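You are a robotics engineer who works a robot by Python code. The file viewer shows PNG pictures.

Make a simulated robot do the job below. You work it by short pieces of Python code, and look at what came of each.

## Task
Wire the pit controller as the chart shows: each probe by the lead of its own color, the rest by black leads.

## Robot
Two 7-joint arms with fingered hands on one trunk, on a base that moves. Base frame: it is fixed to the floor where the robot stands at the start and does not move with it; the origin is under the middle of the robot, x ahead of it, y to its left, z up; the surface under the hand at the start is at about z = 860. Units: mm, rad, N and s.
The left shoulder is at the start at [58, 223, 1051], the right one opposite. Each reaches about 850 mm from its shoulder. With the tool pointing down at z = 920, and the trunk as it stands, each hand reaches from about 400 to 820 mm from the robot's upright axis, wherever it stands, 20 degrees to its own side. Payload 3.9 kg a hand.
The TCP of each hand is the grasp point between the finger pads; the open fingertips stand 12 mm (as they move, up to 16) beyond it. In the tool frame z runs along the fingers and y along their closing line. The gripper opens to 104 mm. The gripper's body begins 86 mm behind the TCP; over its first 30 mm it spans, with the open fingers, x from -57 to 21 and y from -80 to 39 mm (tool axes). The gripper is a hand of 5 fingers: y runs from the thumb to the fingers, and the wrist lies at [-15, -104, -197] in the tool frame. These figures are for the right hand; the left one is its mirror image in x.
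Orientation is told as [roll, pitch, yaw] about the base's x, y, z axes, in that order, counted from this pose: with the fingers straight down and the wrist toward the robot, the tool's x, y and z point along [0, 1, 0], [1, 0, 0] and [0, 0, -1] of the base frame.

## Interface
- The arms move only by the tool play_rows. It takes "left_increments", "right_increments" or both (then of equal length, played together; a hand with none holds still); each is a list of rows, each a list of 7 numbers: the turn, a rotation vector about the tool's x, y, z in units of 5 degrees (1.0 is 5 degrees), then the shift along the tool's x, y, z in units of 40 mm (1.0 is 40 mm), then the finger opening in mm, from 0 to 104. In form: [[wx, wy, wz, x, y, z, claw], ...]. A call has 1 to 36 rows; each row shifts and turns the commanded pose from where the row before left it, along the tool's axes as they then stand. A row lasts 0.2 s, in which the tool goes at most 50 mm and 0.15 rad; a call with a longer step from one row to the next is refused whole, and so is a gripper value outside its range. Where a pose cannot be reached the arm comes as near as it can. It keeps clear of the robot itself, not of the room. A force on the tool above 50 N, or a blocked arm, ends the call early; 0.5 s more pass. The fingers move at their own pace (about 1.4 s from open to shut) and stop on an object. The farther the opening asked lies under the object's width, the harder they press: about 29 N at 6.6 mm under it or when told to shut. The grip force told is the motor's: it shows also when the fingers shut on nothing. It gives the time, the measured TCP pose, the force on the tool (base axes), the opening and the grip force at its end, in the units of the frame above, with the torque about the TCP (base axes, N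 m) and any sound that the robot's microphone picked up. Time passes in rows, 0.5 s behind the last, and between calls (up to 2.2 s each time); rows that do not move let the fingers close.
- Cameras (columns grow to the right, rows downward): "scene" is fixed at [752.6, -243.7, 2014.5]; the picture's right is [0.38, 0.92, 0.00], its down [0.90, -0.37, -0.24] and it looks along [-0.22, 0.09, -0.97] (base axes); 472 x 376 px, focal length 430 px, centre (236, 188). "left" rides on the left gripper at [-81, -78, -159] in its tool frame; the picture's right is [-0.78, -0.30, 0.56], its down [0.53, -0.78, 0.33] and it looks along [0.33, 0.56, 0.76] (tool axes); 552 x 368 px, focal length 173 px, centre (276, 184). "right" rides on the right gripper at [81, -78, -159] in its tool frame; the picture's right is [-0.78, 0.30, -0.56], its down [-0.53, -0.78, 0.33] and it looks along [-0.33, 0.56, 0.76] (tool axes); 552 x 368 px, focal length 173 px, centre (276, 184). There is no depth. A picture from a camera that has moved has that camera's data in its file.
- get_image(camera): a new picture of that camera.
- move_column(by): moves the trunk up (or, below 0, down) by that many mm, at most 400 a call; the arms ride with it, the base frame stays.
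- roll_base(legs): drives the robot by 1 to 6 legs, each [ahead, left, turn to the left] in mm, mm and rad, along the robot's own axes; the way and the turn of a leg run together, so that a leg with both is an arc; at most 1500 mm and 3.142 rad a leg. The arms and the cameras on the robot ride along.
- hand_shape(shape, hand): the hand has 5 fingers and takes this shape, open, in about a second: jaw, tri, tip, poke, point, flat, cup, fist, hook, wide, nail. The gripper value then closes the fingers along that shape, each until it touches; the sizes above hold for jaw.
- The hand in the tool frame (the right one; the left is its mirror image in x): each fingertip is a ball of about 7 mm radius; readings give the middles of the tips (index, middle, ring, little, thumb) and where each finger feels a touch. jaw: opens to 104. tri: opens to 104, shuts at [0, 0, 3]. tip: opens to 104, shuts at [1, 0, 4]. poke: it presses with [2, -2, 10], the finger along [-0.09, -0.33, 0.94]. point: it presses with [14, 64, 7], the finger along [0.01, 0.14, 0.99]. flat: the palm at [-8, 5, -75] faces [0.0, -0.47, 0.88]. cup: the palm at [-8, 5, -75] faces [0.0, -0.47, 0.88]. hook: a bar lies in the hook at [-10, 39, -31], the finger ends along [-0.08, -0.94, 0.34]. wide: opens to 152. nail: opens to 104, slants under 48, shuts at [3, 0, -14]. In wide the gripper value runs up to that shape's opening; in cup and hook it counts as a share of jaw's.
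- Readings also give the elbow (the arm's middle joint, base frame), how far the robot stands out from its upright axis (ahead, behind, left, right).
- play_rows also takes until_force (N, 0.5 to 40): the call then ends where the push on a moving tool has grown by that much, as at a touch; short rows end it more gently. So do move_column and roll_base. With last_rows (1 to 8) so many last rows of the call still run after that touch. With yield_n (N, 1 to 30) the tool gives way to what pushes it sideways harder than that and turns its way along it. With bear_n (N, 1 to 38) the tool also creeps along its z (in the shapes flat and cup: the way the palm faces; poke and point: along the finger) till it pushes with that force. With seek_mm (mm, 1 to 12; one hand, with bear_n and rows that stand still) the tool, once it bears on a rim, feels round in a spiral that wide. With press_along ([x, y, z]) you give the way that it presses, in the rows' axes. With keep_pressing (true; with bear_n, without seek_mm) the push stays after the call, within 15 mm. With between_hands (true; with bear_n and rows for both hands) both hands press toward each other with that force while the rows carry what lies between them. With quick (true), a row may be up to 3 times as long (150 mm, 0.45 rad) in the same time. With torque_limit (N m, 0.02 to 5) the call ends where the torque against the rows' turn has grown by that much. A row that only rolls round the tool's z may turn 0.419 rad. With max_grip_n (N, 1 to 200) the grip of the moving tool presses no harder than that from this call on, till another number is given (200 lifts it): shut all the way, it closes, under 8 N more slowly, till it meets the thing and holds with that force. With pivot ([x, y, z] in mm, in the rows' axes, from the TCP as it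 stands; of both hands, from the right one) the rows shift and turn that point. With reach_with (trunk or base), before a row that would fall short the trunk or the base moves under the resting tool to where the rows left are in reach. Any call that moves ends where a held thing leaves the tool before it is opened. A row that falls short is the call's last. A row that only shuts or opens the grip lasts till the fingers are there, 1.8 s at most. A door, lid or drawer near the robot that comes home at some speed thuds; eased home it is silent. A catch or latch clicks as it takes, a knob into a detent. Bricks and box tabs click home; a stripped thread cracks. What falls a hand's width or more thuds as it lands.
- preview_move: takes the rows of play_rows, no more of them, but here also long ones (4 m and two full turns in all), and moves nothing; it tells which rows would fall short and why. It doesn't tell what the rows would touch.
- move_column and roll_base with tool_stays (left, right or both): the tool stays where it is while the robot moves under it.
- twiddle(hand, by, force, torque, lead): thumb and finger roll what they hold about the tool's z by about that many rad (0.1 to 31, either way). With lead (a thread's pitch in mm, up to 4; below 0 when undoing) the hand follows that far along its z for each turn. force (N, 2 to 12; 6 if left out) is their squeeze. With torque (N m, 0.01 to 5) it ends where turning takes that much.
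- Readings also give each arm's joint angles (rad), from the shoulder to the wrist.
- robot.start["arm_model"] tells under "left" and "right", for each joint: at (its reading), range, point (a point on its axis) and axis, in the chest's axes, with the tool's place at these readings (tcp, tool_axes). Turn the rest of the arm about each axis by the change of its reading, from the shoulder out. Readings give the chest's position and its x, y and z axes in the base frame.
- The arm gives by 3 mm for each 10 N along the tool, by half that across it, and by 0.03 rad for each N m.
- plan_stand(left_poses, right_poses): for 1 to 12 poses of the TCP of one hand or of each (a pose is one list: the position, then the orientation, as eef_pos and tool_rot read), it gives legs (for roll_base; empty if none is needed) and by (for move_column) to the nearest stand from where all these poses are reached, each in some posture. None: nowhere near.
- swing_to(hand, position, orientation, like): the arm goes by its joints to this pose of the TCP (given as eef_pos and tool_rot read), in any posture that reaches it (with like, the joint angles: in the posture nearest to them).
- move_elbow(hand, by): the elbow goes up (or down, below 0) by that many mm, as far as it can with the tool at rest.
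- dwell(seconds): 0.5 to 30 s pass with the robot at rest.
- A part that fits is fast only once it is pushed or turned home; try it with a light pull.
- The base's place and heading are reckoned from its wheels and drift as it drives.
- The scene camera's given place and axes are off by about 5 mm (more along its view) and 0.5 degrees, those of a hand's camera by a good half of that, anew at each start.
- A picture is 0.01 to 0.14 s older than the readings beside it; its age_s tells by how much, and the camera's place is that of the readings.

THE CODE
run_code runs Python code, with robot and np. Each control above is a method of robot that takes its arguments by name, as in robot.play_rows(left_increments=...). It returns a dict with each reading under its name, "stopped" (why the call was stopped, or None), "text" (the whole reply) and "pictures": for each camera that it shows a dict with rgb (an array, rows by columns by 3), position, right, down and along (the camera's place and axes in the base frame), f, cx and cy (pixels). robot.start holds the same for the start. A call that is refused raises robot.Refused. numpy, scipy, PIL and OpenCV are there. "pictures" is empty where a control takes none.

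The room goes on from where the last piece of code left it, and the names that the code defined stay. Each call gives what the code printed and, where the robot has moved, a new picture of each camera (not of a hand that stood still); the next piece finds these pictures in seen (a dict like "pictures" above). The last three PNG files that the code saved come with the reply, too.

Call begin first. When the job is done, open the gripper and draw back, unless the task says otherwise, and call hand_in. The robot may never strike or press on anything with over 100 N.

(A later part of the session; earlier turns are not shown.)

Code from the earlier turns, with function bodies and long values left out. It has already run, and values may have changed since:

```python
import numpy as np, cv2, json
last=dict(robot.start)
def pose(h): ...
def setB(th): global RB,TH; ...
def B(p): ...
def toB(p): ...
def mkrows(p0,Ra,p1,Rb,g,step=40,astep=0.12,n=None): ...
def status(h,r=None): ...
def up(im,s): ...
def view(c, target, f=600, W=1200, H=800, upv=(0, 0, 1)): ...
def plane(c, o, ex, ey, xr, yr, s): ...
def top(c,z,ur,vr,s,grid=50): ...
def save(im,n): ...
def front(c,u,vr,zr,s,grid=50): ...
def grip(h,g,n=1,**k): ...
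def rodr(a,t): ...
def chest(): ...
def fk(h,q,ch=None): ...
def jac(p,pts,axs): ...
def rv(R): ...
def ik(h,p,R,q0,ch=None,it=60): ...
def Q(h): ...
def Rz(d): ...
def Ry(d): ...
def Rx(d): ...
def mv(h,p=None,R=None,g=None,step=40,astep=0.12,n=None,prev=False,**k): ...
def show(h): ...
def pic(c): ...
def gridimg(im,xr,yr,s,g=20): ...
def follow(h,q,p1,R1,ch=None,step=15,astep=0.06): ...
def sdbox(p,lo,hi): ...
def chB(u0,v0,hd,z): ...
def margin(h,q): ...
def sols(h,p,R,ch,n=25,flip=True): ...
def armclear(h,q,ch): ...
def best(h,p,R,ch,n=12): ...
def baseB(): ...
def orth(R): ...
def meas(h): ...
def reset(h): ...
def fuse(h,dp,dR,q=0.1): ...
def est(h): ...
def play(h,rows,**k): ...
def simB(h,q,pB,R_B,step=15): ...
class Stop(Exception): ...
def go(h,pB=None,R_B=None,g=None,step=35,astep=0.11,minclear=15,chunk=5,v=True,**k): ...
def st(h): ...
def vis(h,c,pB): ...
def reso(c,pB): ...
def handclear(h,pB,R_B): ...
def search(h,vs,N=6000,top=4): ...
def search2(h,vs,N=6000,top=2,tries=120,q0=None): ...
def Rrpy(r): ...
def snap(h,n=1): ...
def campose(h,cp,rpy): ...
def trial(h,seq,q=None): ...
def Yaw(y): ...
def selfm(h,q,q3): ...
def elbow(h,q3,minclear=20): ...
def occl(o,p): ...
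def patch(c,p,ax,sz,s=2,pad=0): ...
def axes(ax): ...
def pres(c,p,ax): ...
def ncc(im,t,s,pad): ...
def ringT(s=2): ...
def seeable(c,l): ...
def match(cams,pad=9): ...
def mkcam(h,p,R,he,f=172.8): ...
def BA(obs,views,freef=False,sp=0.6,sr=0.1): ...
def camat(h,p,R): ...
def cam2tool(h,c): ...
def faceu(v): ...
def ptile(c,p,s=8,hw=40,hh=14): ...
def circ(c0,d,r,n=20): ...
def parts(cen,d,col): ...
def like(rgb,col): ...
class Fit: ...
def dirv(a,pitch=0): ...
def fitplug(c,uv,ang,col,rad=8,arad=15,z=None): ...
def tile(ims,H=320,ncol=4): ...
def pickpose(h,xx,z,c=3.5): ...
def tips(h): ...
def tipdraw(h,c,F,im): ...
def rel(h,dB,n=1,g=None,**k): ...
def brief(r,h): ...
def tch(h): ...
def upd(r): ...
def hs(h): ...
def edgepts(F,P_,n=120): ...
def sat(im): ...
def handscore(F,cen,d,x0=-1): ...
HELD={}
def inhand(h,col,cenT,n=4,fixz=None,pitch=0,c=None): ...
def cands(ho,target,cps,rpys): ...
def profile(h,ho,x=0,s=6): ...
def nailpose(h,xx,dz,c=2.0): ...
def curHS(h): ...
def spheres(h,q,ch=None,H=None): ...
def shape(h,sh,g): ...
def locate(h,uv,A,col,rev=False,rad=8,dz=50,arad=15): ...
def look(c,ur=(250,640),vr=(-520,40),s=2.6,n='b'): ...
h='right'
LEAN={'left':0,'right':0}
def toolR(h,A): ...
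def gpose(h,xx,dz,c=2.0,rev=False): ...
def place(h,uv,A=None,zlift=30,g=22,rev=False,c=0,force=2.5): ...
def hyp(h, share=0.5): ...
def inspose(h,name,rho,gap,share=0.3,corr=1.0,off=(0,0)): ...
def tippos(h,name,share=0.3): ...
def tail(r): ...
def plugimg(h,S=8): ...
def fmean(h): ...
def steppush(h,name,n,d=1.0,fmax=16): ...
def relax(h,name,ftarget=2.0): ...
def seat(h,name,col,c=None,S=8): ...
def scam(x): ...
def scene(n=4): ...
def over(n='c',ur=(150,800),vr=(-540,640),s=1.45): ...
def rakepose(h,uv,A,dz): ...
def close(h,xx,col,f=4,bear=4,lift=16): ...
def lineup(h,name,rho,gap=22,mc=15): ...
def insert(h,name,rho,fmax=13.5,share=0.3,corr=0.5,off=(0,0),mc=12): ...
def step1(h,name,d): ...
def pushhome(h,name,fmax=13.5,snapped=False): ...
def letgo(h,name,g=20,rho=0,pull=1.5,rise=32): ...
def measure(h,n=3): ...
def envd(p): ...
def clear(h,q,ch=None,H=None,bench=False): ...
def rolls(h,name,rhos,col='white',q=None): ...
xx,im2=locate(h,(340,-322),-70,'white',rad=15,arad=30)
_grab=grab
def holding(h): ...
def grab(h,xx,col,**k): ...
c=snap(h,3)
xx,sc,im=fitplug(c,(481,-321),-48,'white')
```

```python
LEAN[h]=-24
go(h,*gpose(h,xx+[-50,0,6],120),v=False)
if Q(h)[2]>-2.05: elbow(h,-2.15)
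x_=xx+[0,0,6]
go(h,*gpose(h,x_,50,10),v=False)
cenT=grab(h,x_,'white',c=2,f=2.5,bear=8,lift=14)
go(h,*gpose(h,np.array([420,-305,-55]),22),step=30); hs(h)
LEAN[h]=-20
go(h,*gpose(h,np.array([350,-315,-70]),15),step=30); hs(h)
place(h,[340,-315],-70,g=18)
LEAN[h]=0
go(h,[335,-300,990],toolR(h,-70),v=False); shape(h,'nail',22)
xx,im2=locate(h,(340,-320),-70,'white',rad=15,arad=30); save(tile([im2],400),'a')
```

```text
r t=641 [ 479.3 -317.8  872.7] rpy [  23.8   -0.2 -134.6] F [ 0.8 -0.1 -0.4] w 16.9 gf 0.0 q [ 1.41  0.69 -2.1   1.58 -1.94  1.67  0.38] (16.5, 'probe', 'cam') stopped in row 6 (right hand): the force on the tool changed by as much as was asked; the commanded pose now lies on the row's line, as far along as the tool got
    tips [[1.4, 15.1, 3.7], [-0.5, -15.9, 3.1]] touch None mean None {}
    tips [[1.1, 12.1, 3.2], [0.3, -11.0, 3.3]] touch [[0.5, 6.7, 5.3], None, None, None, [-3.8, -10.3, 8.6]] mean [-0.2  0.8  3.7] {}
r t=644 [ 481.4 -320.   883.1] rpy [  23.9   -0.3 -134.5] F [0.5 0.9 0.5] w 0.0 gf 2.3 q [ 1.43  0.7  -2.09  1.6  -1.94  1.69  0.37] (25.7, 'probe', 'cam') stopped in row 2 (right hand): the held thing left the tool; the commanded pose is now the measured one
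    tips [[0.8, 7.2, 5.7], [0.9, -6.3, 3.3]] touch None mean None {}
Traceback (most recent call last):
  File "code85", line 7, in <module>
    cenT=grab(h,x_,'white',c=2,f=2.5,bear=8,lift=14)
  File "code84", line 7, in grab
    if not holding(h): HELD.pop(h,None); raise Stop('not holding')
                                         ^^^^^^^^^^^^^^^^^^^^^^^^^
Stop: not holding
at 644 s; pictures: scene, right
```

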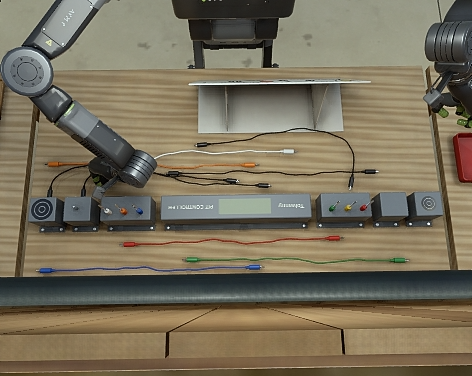

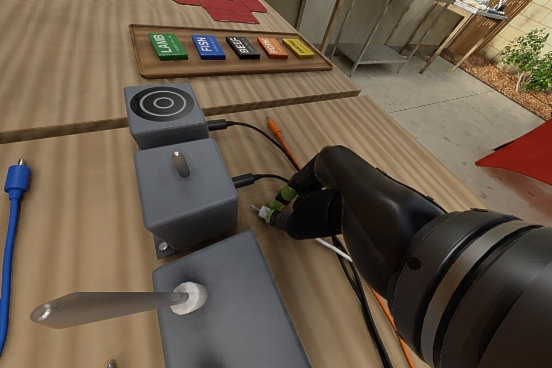

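```python
play(h,[[0,0,0,0,0,0,17]]); rel(h,[-15,0,40],n=2); LEAN[h]=0
go(h,[380,-380,1060],Yaw(-80),v=False)
h='left'; reset(h); LEAN[h]=0
go(h,[410,420,1050],Yaw(120),v=False)
if Q(h)[2]>-2.05: elbow(h,-2.15)
go(h,[410,230,1000],Yaw(179))
xx,im=locate(h,(386,203),90,'white'); save(tile([im],400),'a'); look(snap(h),(280,560),(0,520),2.7)
print(simB(h,Q(h),*gpose(h,xx,0,3))[1:])
```

```text
l t=658 [ 409.7  230.5 1000.5] rpy [ -0.2  -0.1 179. ] F [0.1 0.8 0.2] w 22.7 gf 0.1 q [ 1.75  0.6  -2.06  1.7  -0.93  1.55  0.9 ] (67.5, 'chart', 'f7') 
  plug [386.1 201.2  88.1] score 63.18
(True, (24.5, 'table', 'f0'), 0.40981020513367605)
at 659 s; pictures: scene, right, left, a.png, b.png
```

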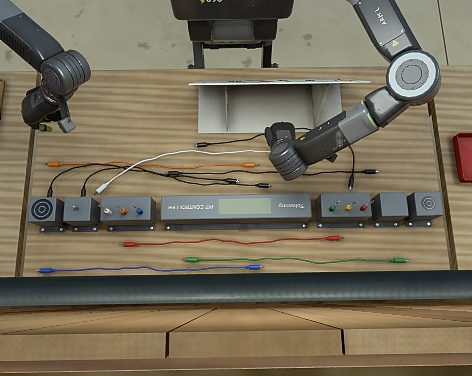

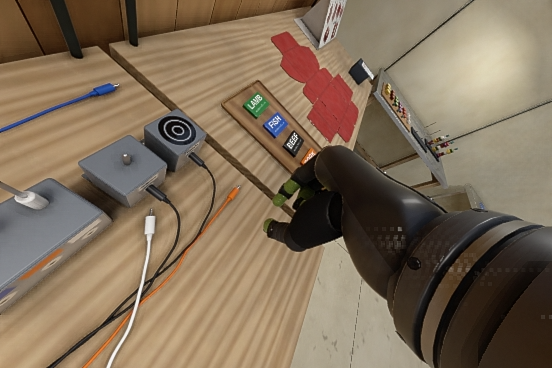

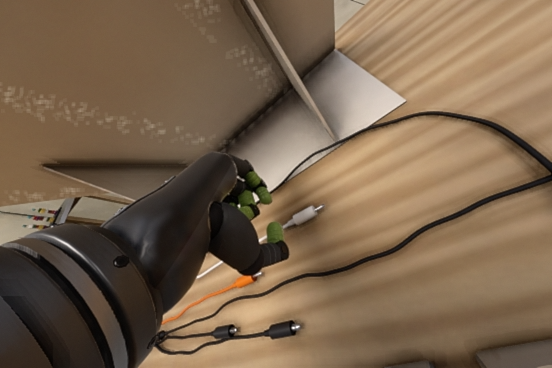

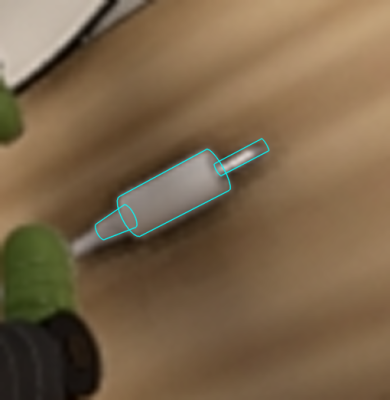

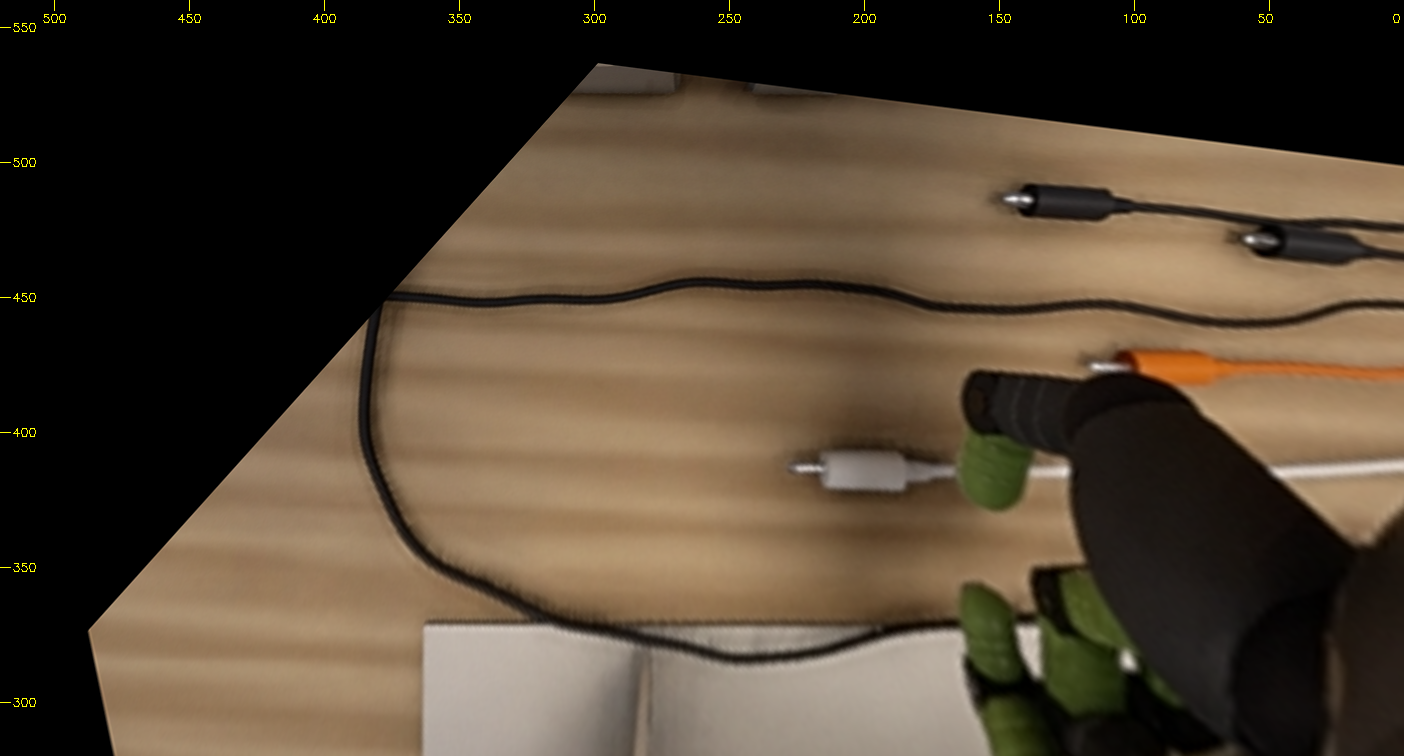

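```python
cenT=grab(h,xx,'white',c=3,f=5,bear=3,lift=22); play(h,[[0,0,0,0,0,0,0]],max_grip_n=8)
go(h,[383,380,895],step=25); hs(h); over()
```

```text
l t=663 [386.1 195.3 853.5] rpy [  0.    0.1 178.2] F [-0.8 -0.4  3.2] w 22.1 gf 0.0 q [ 1.45  0.44 -2.15  1.55 -1.08  1.29  0.88] (23.3, 'table', 'f0') stopped in row 6 (left hand): the force on the tool changed by as much as was asked; the commanded pose now lies on the row's line, as far along as the tool got
    tips [[-3.5, 17.9, -13.7], [-1.9, -17.0, -15.8]] touch [[-5.1, 14.1, -6.9], None, None, None, None] mean None {}
    tips [[-3.8, 10.4, -14.7], [-1.9, -12.8, -15.2]] touch [[-3.9, 8.5, -11.8], None, None, None, [-3.3, -7.5, -15.1]] mean [-0.7  0.1  2.3] {}
l t=666 [386.  195.6 875.5] rpy [  0.1   0.1 178.2] F [-0.8 -0.1 -0.2] w 5.1 gf 5.1 q [ 1.5   0.46 -2.13  1.6  -1.06  1.32  0.9 ] (46.7, 'table', 'f0') 
    tips [[-4.0, 8.1, -14.0], [-3.3, -11.8, -15.2]] touch [[-3.3, 2.7, -14.3], None, None, None, [-2.6, -8.4, -14.7]] mean None {}
l t=670 [383.1 379.1 894.5] rpy [  0.1   0.2 178.1] F [ 0.3 -0.2  1. ] w 4.1 gf 8.1 q [ 1.54  0.91 -2.14  1.65 -1.23  1.49  0.6 ] (50.7, 'probe', 'wrist') 
    tips [[-4.0, 8.1, -14.0], [-2.4, -10.7, -15.7]] touch [[-3.2, 3.5, -14.5], None, None, None, [-2.2, -8.0, -14.0]] mean None {}
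at 670 s; pictures: scene, left, c.png
```

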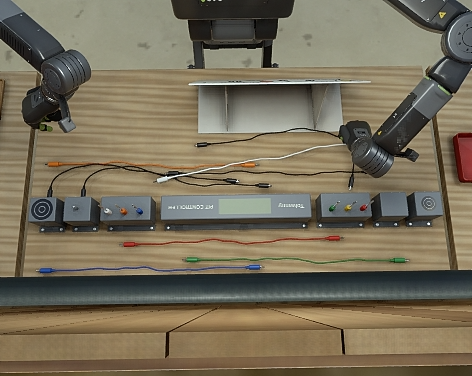

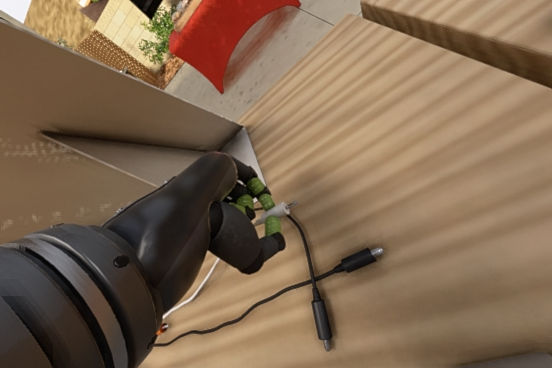

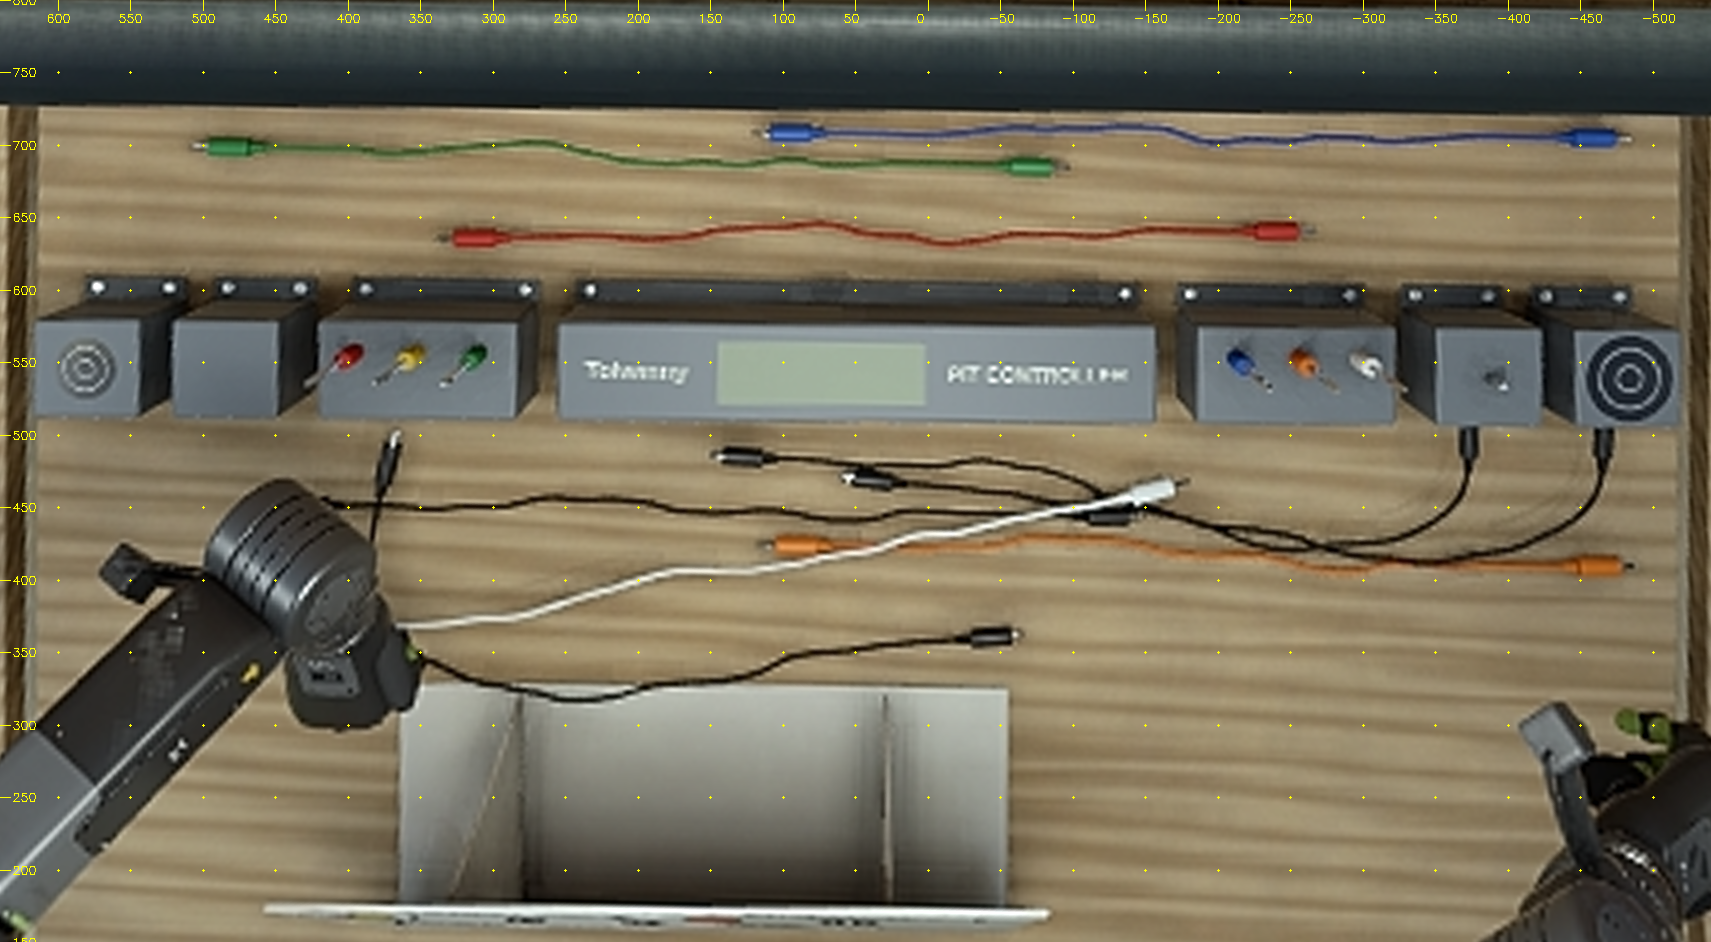

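```python
go('right',[420,-230,980],Yaw(-60))
c=snap('right',4); look(c,(360,540),(-260,0),5.5)
save(view(c,B([455,-140,868]),f=1400,W=1200,H=700)['rgb'],'a')
```

```text
r t=672 [ 424.3 -228.8  980.8] rpy [  0.2   0.1 -60.1] F [-0.5 -1.4  0.7] w 17.0 gf 0.1 q [ 1.77  0.88 -2.18  2.29 -2.17  1.66 -0.61] (55.7, 'chart', 'wrist')
at 672 s; pictures: scene, right, b.png, a.png
```

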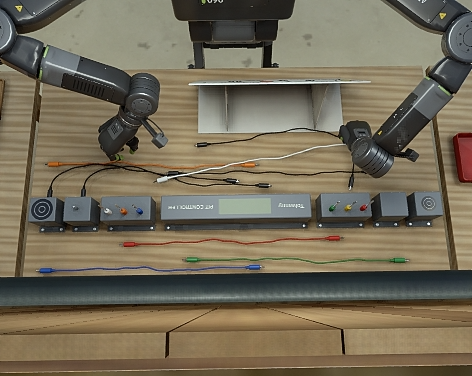

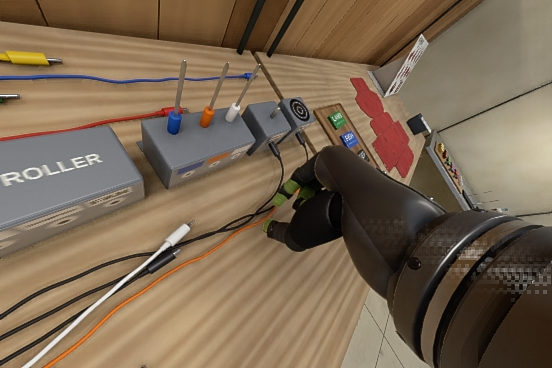

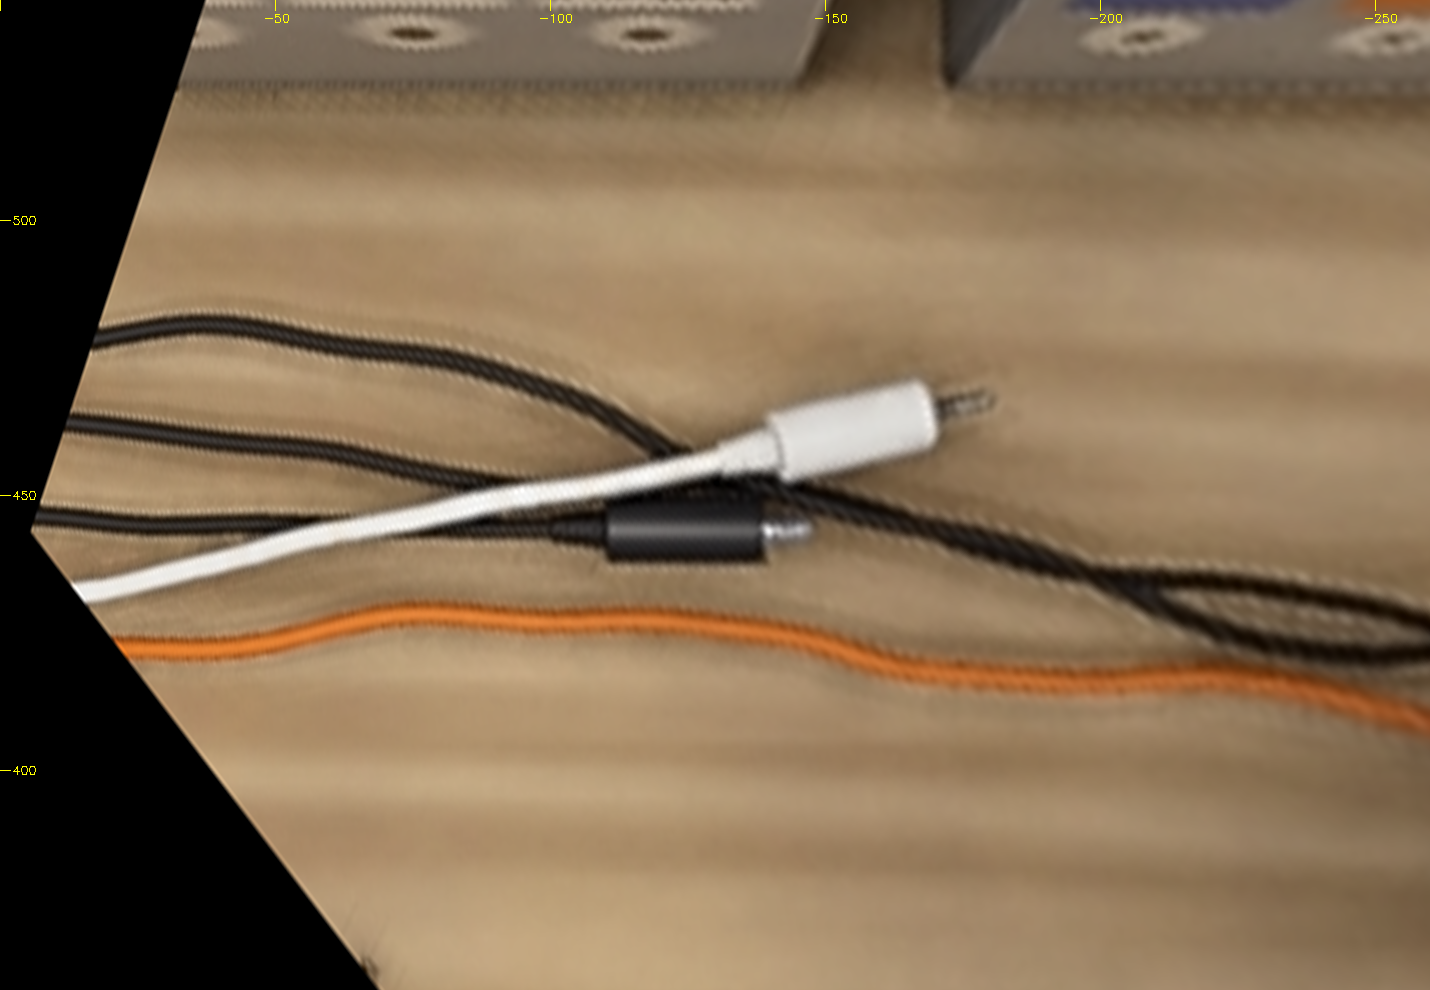

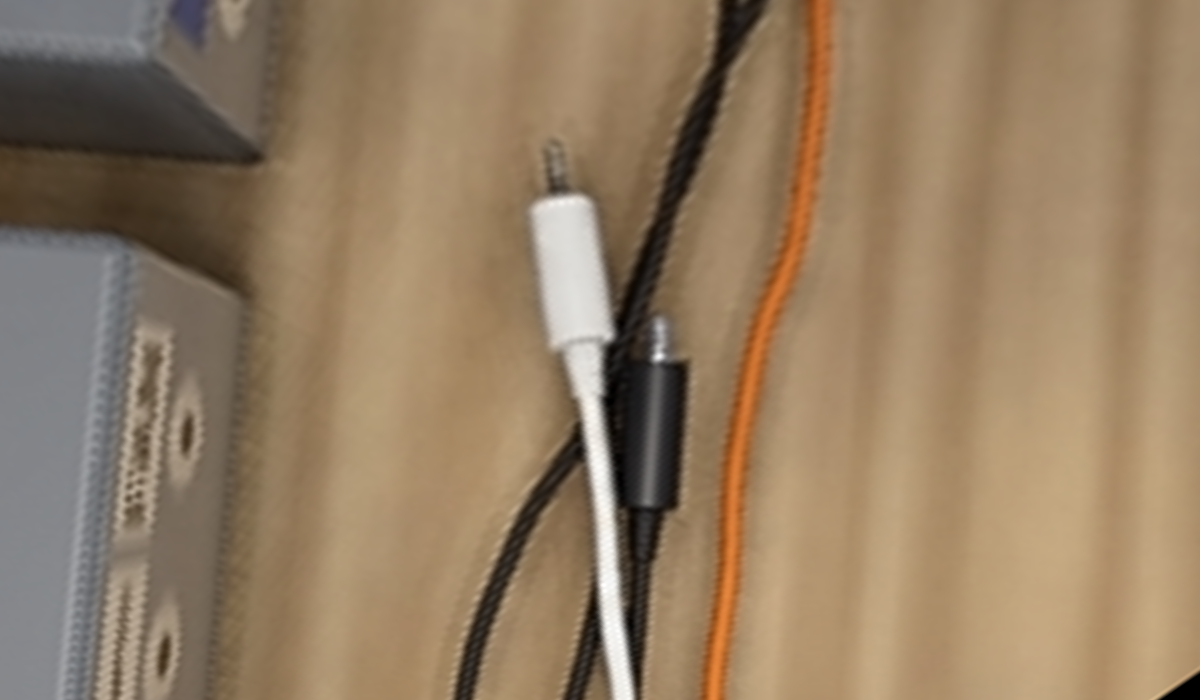

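```python
go('right',[380,-380,1060],Yaw(-80),v=False)
play(h,[[0,0,0,0,0,0,0]],max_grip_n=10)
go(h,[350,500,930],Yaw(185),step=25); hs(h)
go(h,[320,590,1000],Yaw(190),step=25); hs(h); over()
```

```text
l t=677 [349.7 500.9 931.4] rpy [  -0.1   -0.1 -175. ] F [-0.3 -0.3 -0.8] w 3.5 gf 9.8 q [ 1.66  1.23 -2.16  1.63 -1.29  1.65  0.41] (92.6, 'chart', 'f9') 
    tips [[-4.0, 8.1, -14.0], [-2.7, -11.5, -15.1]] touch [[-4.0, 3.6, -14.0], None, None, None, [-2.5, -8.1, -12.3]] mean None {}
l t=678 [320.4 589.7 999.3] rpy [   0.3    0.  -170.1] F [0.3 0.2 0. ] w 3.4 gf 10.4 q [ 1.79  1.46 -2.08  1.55 -1.37  1.91  0.26] (157.1, 'chart', 'f9') 
    tips [[-4.0, 8.1, -14.0], [-2.7, -11.5, -15.1]] touch [[-3.1, 4.4, -13.9], None, None, None, [-3.2, -7.8, -13.4]] mean None {}
at 679 s; pictures: scene, right, left, c.png
```

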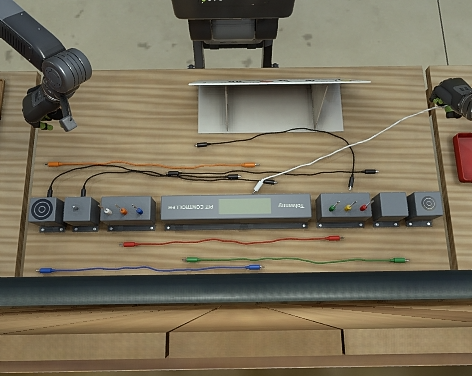

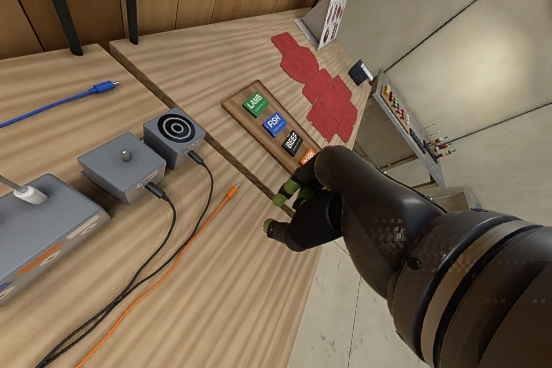

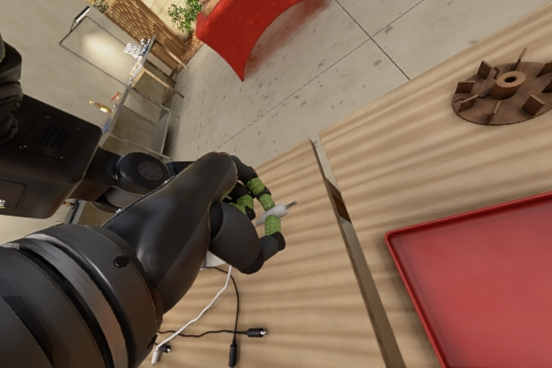

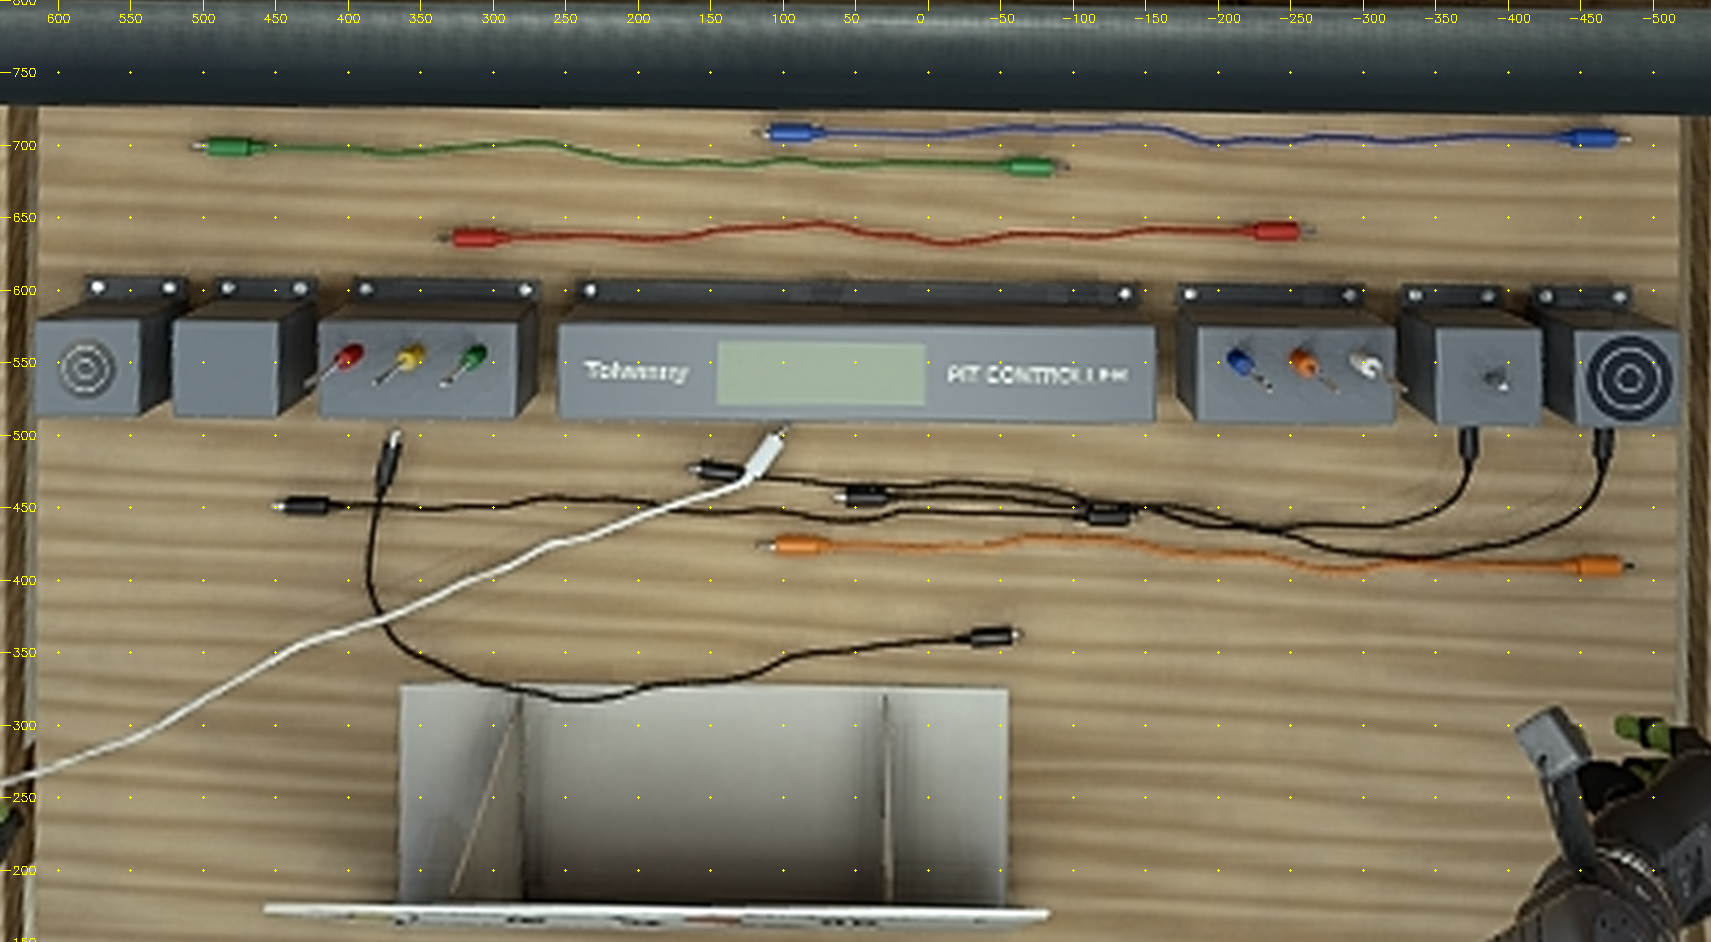

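```python
for seq in ([([350,540,1130],Rx(15)@Yaw(180)),([380,480,1250],Rx(30)@Yaw(170)),([380,480,1330],Rx(40)@Yaw(160))],
            [([350,540,1130],Yaw(170)),([380,480,1250],Ry(-20)@Yaw(150)),([380,480,1330],Ry(-30)@Yaw(140))]):
    trial(h,seq); print()
```

```text
l [ 350  540 1130] [-15.   0. 180.] False (97.3, 'chart', 'f9') 0.0 [ 2.42  1.15 -2.57  1.77 -1.24  2.01  0.52] sees [] [] res 0.00
l [ 380  480 1250] [-30.  -5. 171.] False (84.9, 'chart', 'f12') 0.0 [ 2.54  0.73 -2.57  1.85 -1.04  2.01  0.66] sees [553] [461] res 0.08
l [ 380  480 1330] [-38. -13. 164.] False (109.6, 'chart', 'f12') 0.0 [ 2.68  0.55 -2.57  1.97 -1.03  2.01  0.6 ] sees [] [] res 0.00

l [ 350  540 1130] [  0.   0. 170.] False (113.2, 'chart', 'f12') 0.0 [ 2.44  1.2  -2.57  1.7  -1.21  2.01  0.18] sees [553] [553] res 0.26
l [ 380  480 1250] [-10.  17. 148.] False (110.6, 'chart', 'f12') 0.0 [ 2.88  1.1  -2.57  1.93 -1.19  2.01  0.08] sees [553] [142] res 0.09
l [ 380  480 1330] [-20.  23. 136.] False (169.4, 'chart', 'f12') 0.0 [ 2.97  1.03 -2.47  1.9  -1.25  2.01 -0.06] sees [553] [67] res 0.07
at 679 s; pictures: none, as the robot has not moved
```

```python
for seq in ([([350,550,1100],Yaw(120)),([420,480,1220],Ry(-25)@Yaw(90)),([440,470,1320],Ry(-40)@Yaw(90))],
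            [([350,550,1100],Rx(15)@Yaw(120)),([420,480,1220],Ry(-25)@Rx(25)@Yaw(110)),([440,470,1320],Ry(-35)@Rx(35)@Yaw(110))],
            [([350,550,1100],Rx(-20)@Yaw(150)),([420,480,1220],Ry(-20)@Rx(-30)@Yaw(130)),([440,470,1320],Ry(-35)@Rx(-30)@Yaw(120))]):
    trial(h,seq); print()
```

```text
l [ 350  550 1100] [  0.   0. 120.] False (125.1, 'chart', 'f21') 0.0 [ 2.5   1.37 -2.57  2.03 -1.76  2.01 -0.53] sees [553] [461] res 0.23
l [ 420  480 1220] [-25.   0.  90.] True (127.2, 'chart', 'f21') 0.0 [ 2.79  1.36 -2.43  2.32 -1.93  1.91 -0.72] sees [553] [291] res 0.10
l [ 440  470 1320] [-40.   0.  90.] True (163.3, 'chart', 'f13') 0.06 [ 2.9   1.29 -2.3   2.26 -1.92  1.89 -0.69] sees [553] [291] res 0.08

l [ 350  550 1100] [ -8. -13. 121.] False (88.7, 'chart', 'f21') 0.0 [ 2.34  1.2  -2.57  2.08 -1.82  2.01 -0.29] sees [553] [553] res 0.23
l [ 420  480 1220] [-33. -12. 119.] False (92.4, 'chart', 'f21') 0.0 [ 2.62  0.87 -2.57  2.22 -1.72  2.01 -0.  ] sees [553] [461] res 0.07
l [ 440  470 1320] [-46. -14. 127.] False (140.3, 'chart', 'f13') 0.0 [ 2.75  0.64 -2.57  2.07 -1.63  2.01  0.03] sees [553] [461] res 0.05

l [ 350  550 1100] [ 17.  10. 152.] False (152.2, 'chart', 'f13') 0.0 [ 2.49  1.36 -2.57  1.65 -1.31  2.01 -0.41] sees [553] [461] res 0.29
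l [ 420  480 1220] [  3.  35. 125.] True (146.4, 'chart', 'f13') 0.0 [ 2.73  1.35 -2.37  1.79 -1.27  1.9  -0.58] sees [553] [-119] res 0.05
l [ 440  470 1320] [-22.  40. 102.] True (174.6, 'chart', 'f12') 0.09 [ 2.88  1.33 -2.24  1.82 -1.34  1.85 -0.69] sees [553] [-240] res 0.04
at 679 s; pictures: none, as the robot has not moved
```

```python
try:
    go(h,[310,640,1030],Rx(-10)@Yaw(190),step=12,until_force=2); hs(h)
except Stop as e: print(e)
over()
```

```text
l t=682 [ 310.6  640.8 1029.8] rpy [   9.8   -1.8 -170.2] F [-0.5  0.4 -0.7] w 3.3 gf 10.4 q [ 2.04  1.45 -2.3   1.28 -1.31  2.02 -0.07] (199.7, 'table', 'f0') 
    tips [[-4.0, 8.1, -14.0], [-2.7, -11.5, -15.1]] touch [[-2.8, 2.6, -13.4], None, None, None, [-2.7, -7.8, -13.6]] mean None {}
at 681 s; pictures: scene, left, c.png
```

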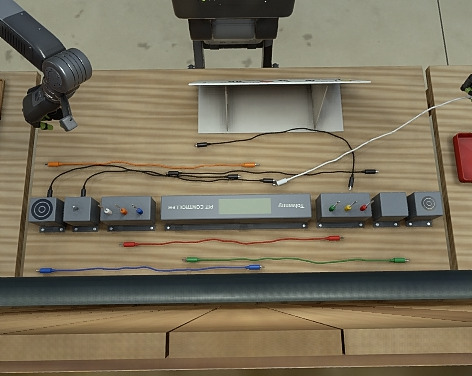

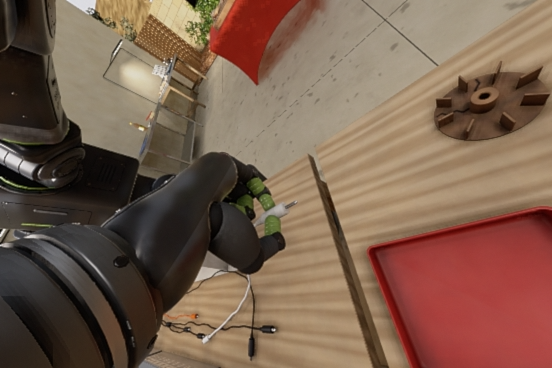

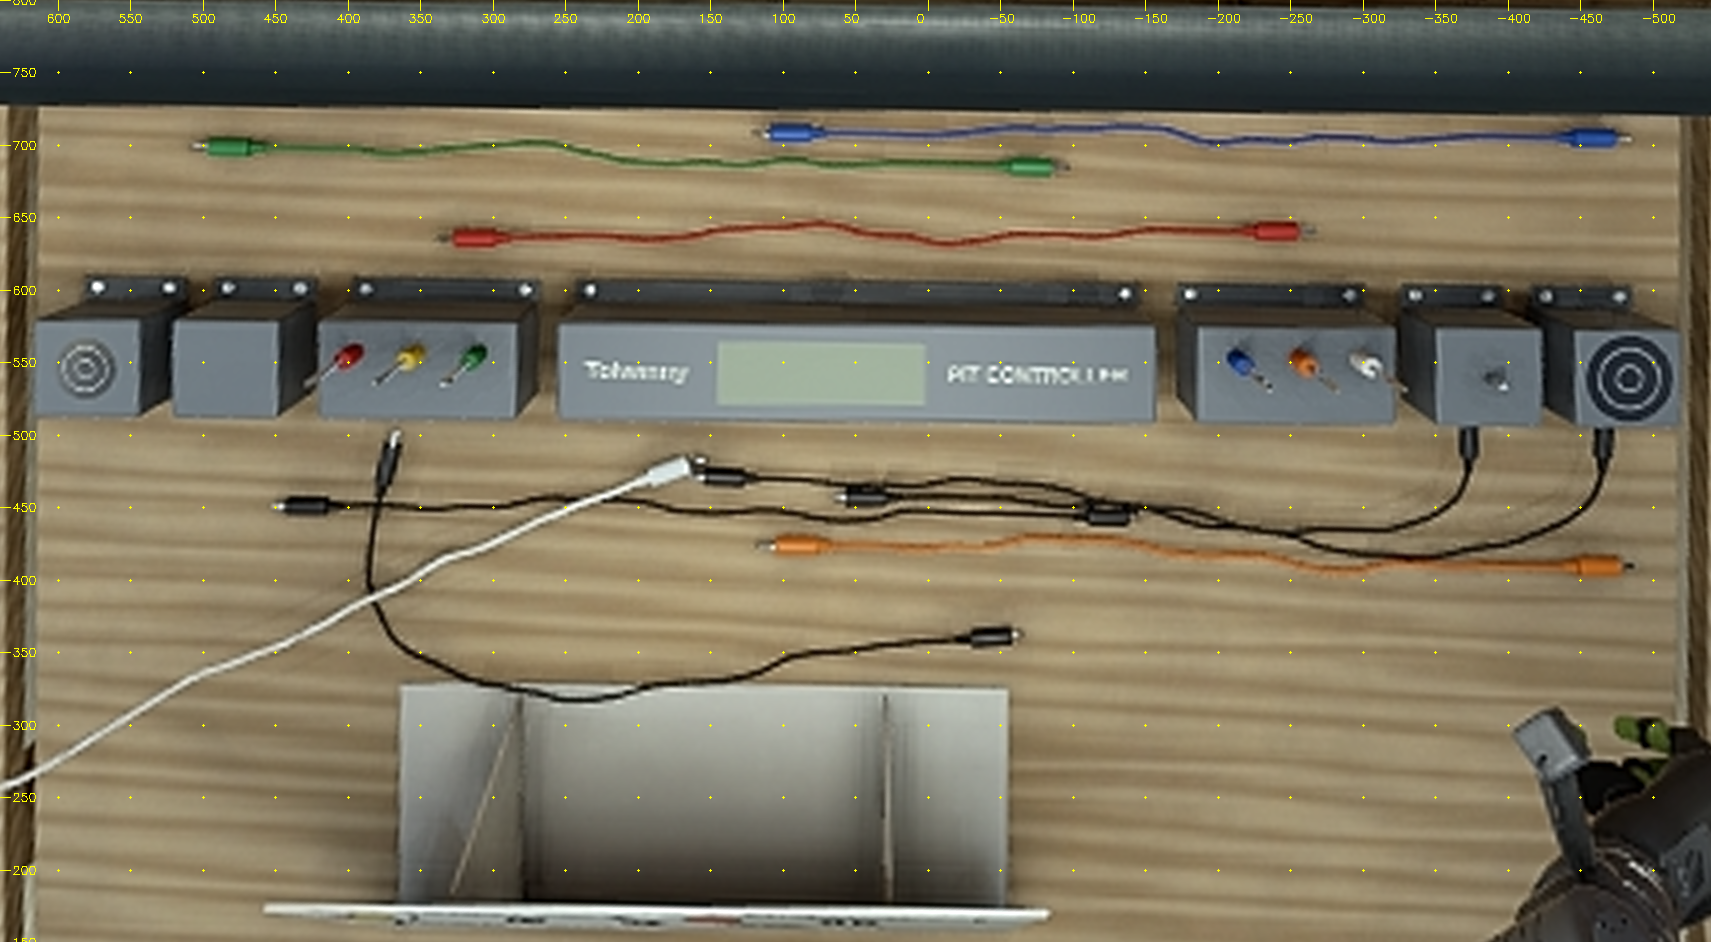

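```python
trial(h,[([200,690,980],Yaw(200)),([130,700,980],Yaw(205))])
try:
    go(h,[200,690,980],Yaw(200),step=20); go(h,[130,705,980],Yaw(205),step=20); hs(h)
except Stop as e: print(e)
over()
```

```text
l [200 690 980] [   0.    0. -160.] False (150.4, 'table', 'f0') 0.0 [ 1.87  1.78 -2.12  1.44 -1.58  1.96  0.04] sees [] [] res 0.00
l [130 700 980] [   0.    0. -155.] True (150.4, 'table', 'f0') 0.0 [ 1.83  1.97 -2.02  1.49 -1.66  2.01 -0.  ] sees [] [] res 0.00
left hand would fall short: row 2, 3, 4 (row 2: joint 3, 6 at its end (1 is at the shoulder); short by 5.0 mm and 0.0 rad; another posture of the arm reaches the last pose; with reach_with the robot looks for a place from which the rows are in reach)
left fingertips at the last pose, as now bent (base frame): [[433.0, 572.0, 994.0], [443.0, 559.0, 1038.0], [444.0, 542.0, 1045.0], [446.0, 530.0, 1050.0], [452.0, 570.0, 995.0]]
at 681 s; pictures: scene, c.png
```

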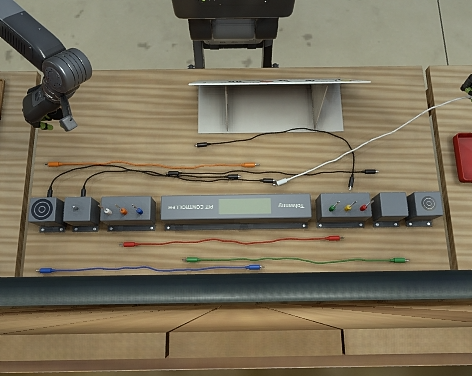

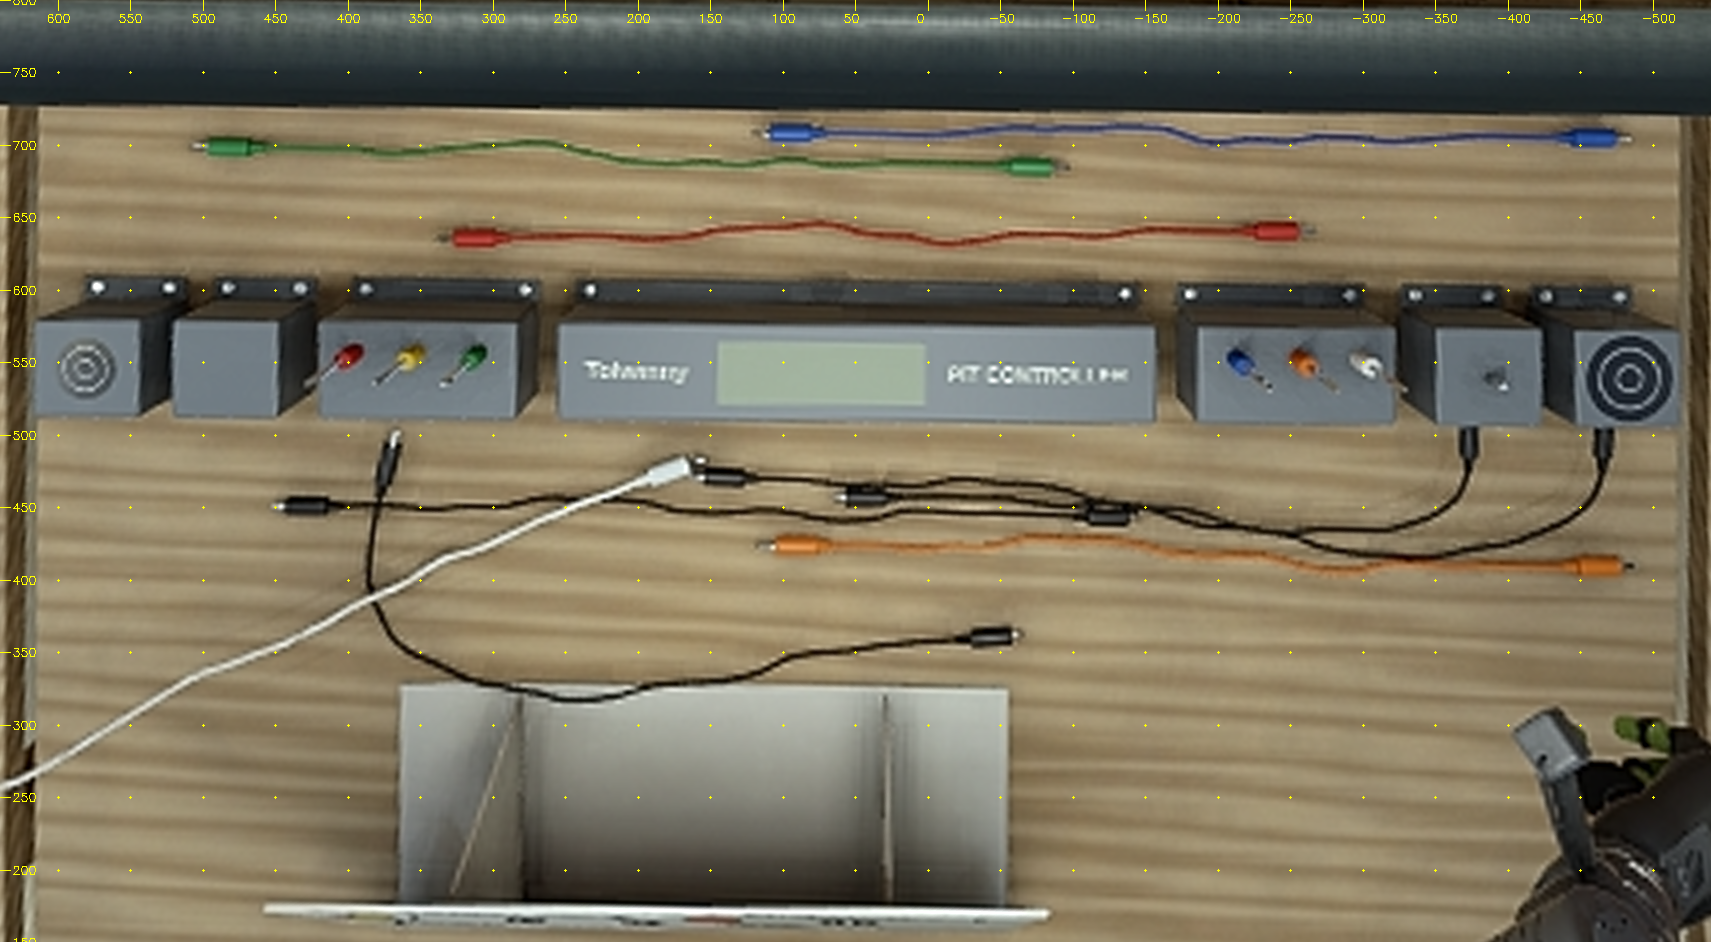

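```python
import inspect
names=[k for k,v in globals().items() if callable(v) and getattr(v,'__module__',None) in (None,'__main__',globals().get('__name__'))]
over()
```

```text
at 681 s; pictures: c.png
```

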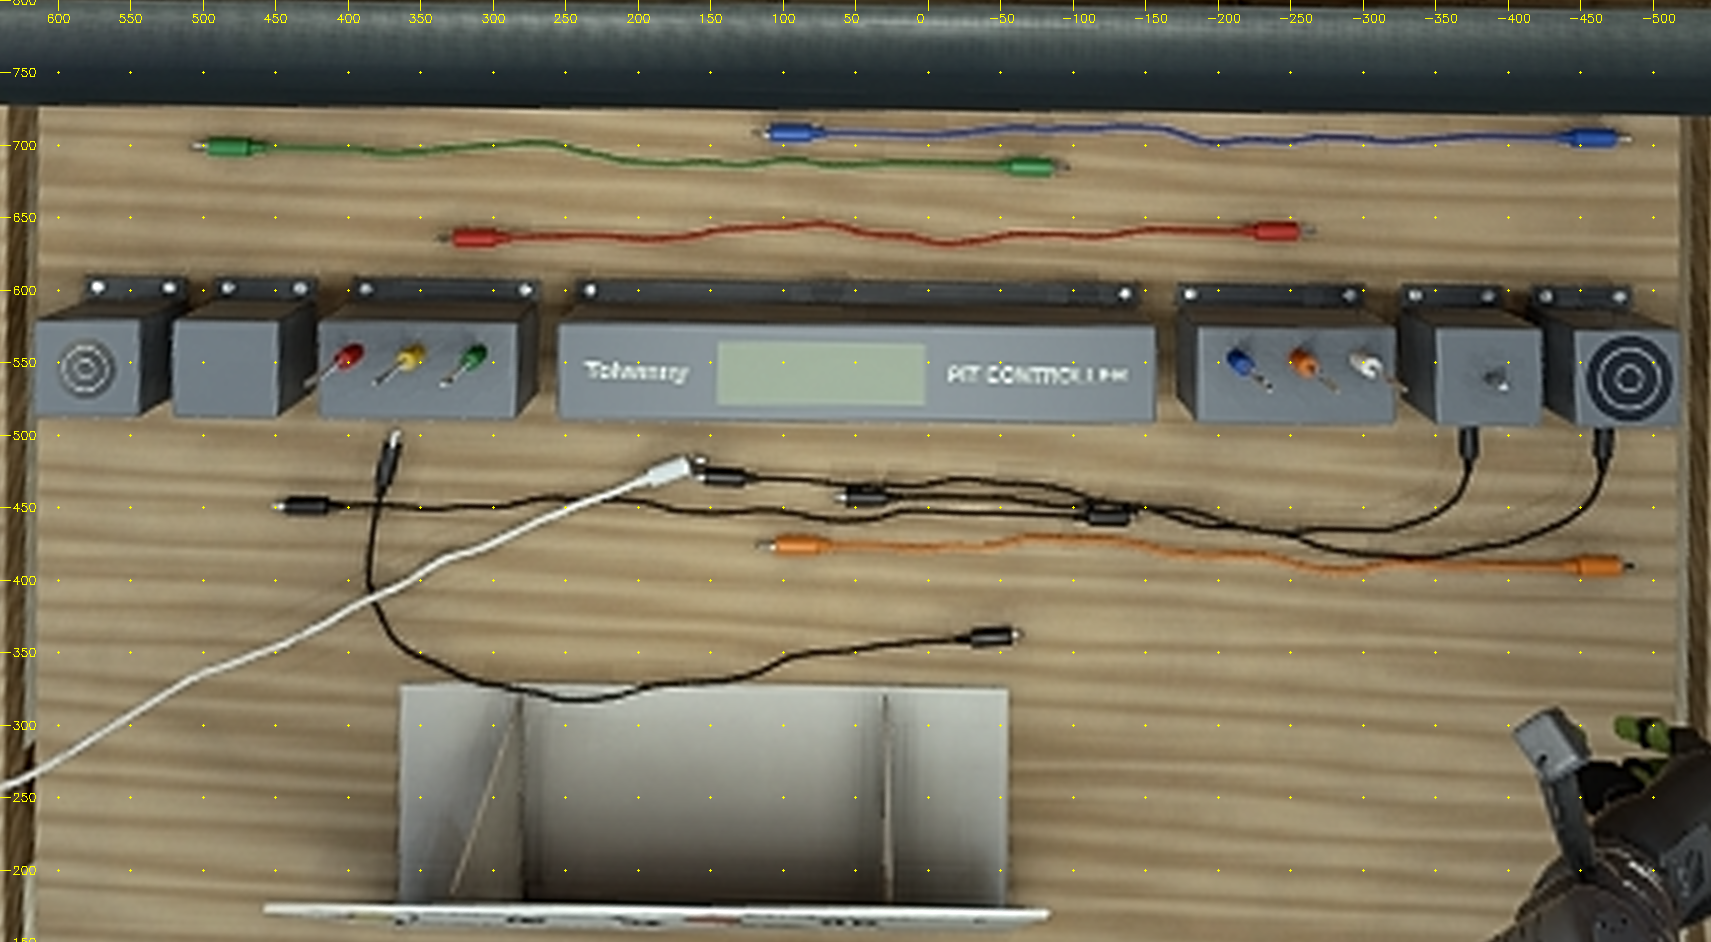

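```python
h='left'; st(h)
q=trial(h,[((280,660,930),Yaw(190)),((230,680,900),Yaw(200)),((200,690,890),Yaw(210))])
```

```text
l t=682 [ 310.6  640.8 1029.8] rpy [   9.8   -1.8 -170.2] F [-0.5  0.4 -0.7] w 3.3 gf 10.4 q [ 2.04  1.45 -2.3   1.28 -1.31  2.02 -0.07] (199.7, 'table', 'f0') 
l [280 660 930] [   0.    0. -170.] True (100.4, 'table', 'f0') 0.05 [ 1.86  1.45 -2.42  1.35 -1.39  1.68  0.01] sees [] [] res 0.00
l [230 680 900] [   0.    0. -160.] True (70.4, 'table', 'f0') 0.11 [ 1.81  1.54 -2.46  1.28 -1.33  1.6   0.02] sees [] [] res 0.00
l [200 690 890] [   0.    0. -150.] True (60.4, 'table', 'f0') 0.09 [ 1.79  1.59 -2.48  1.22 -1.26  1.57  0.06] sees [] [] res 0.00
at 681 s; pictures: none, as the robot has not moved
```

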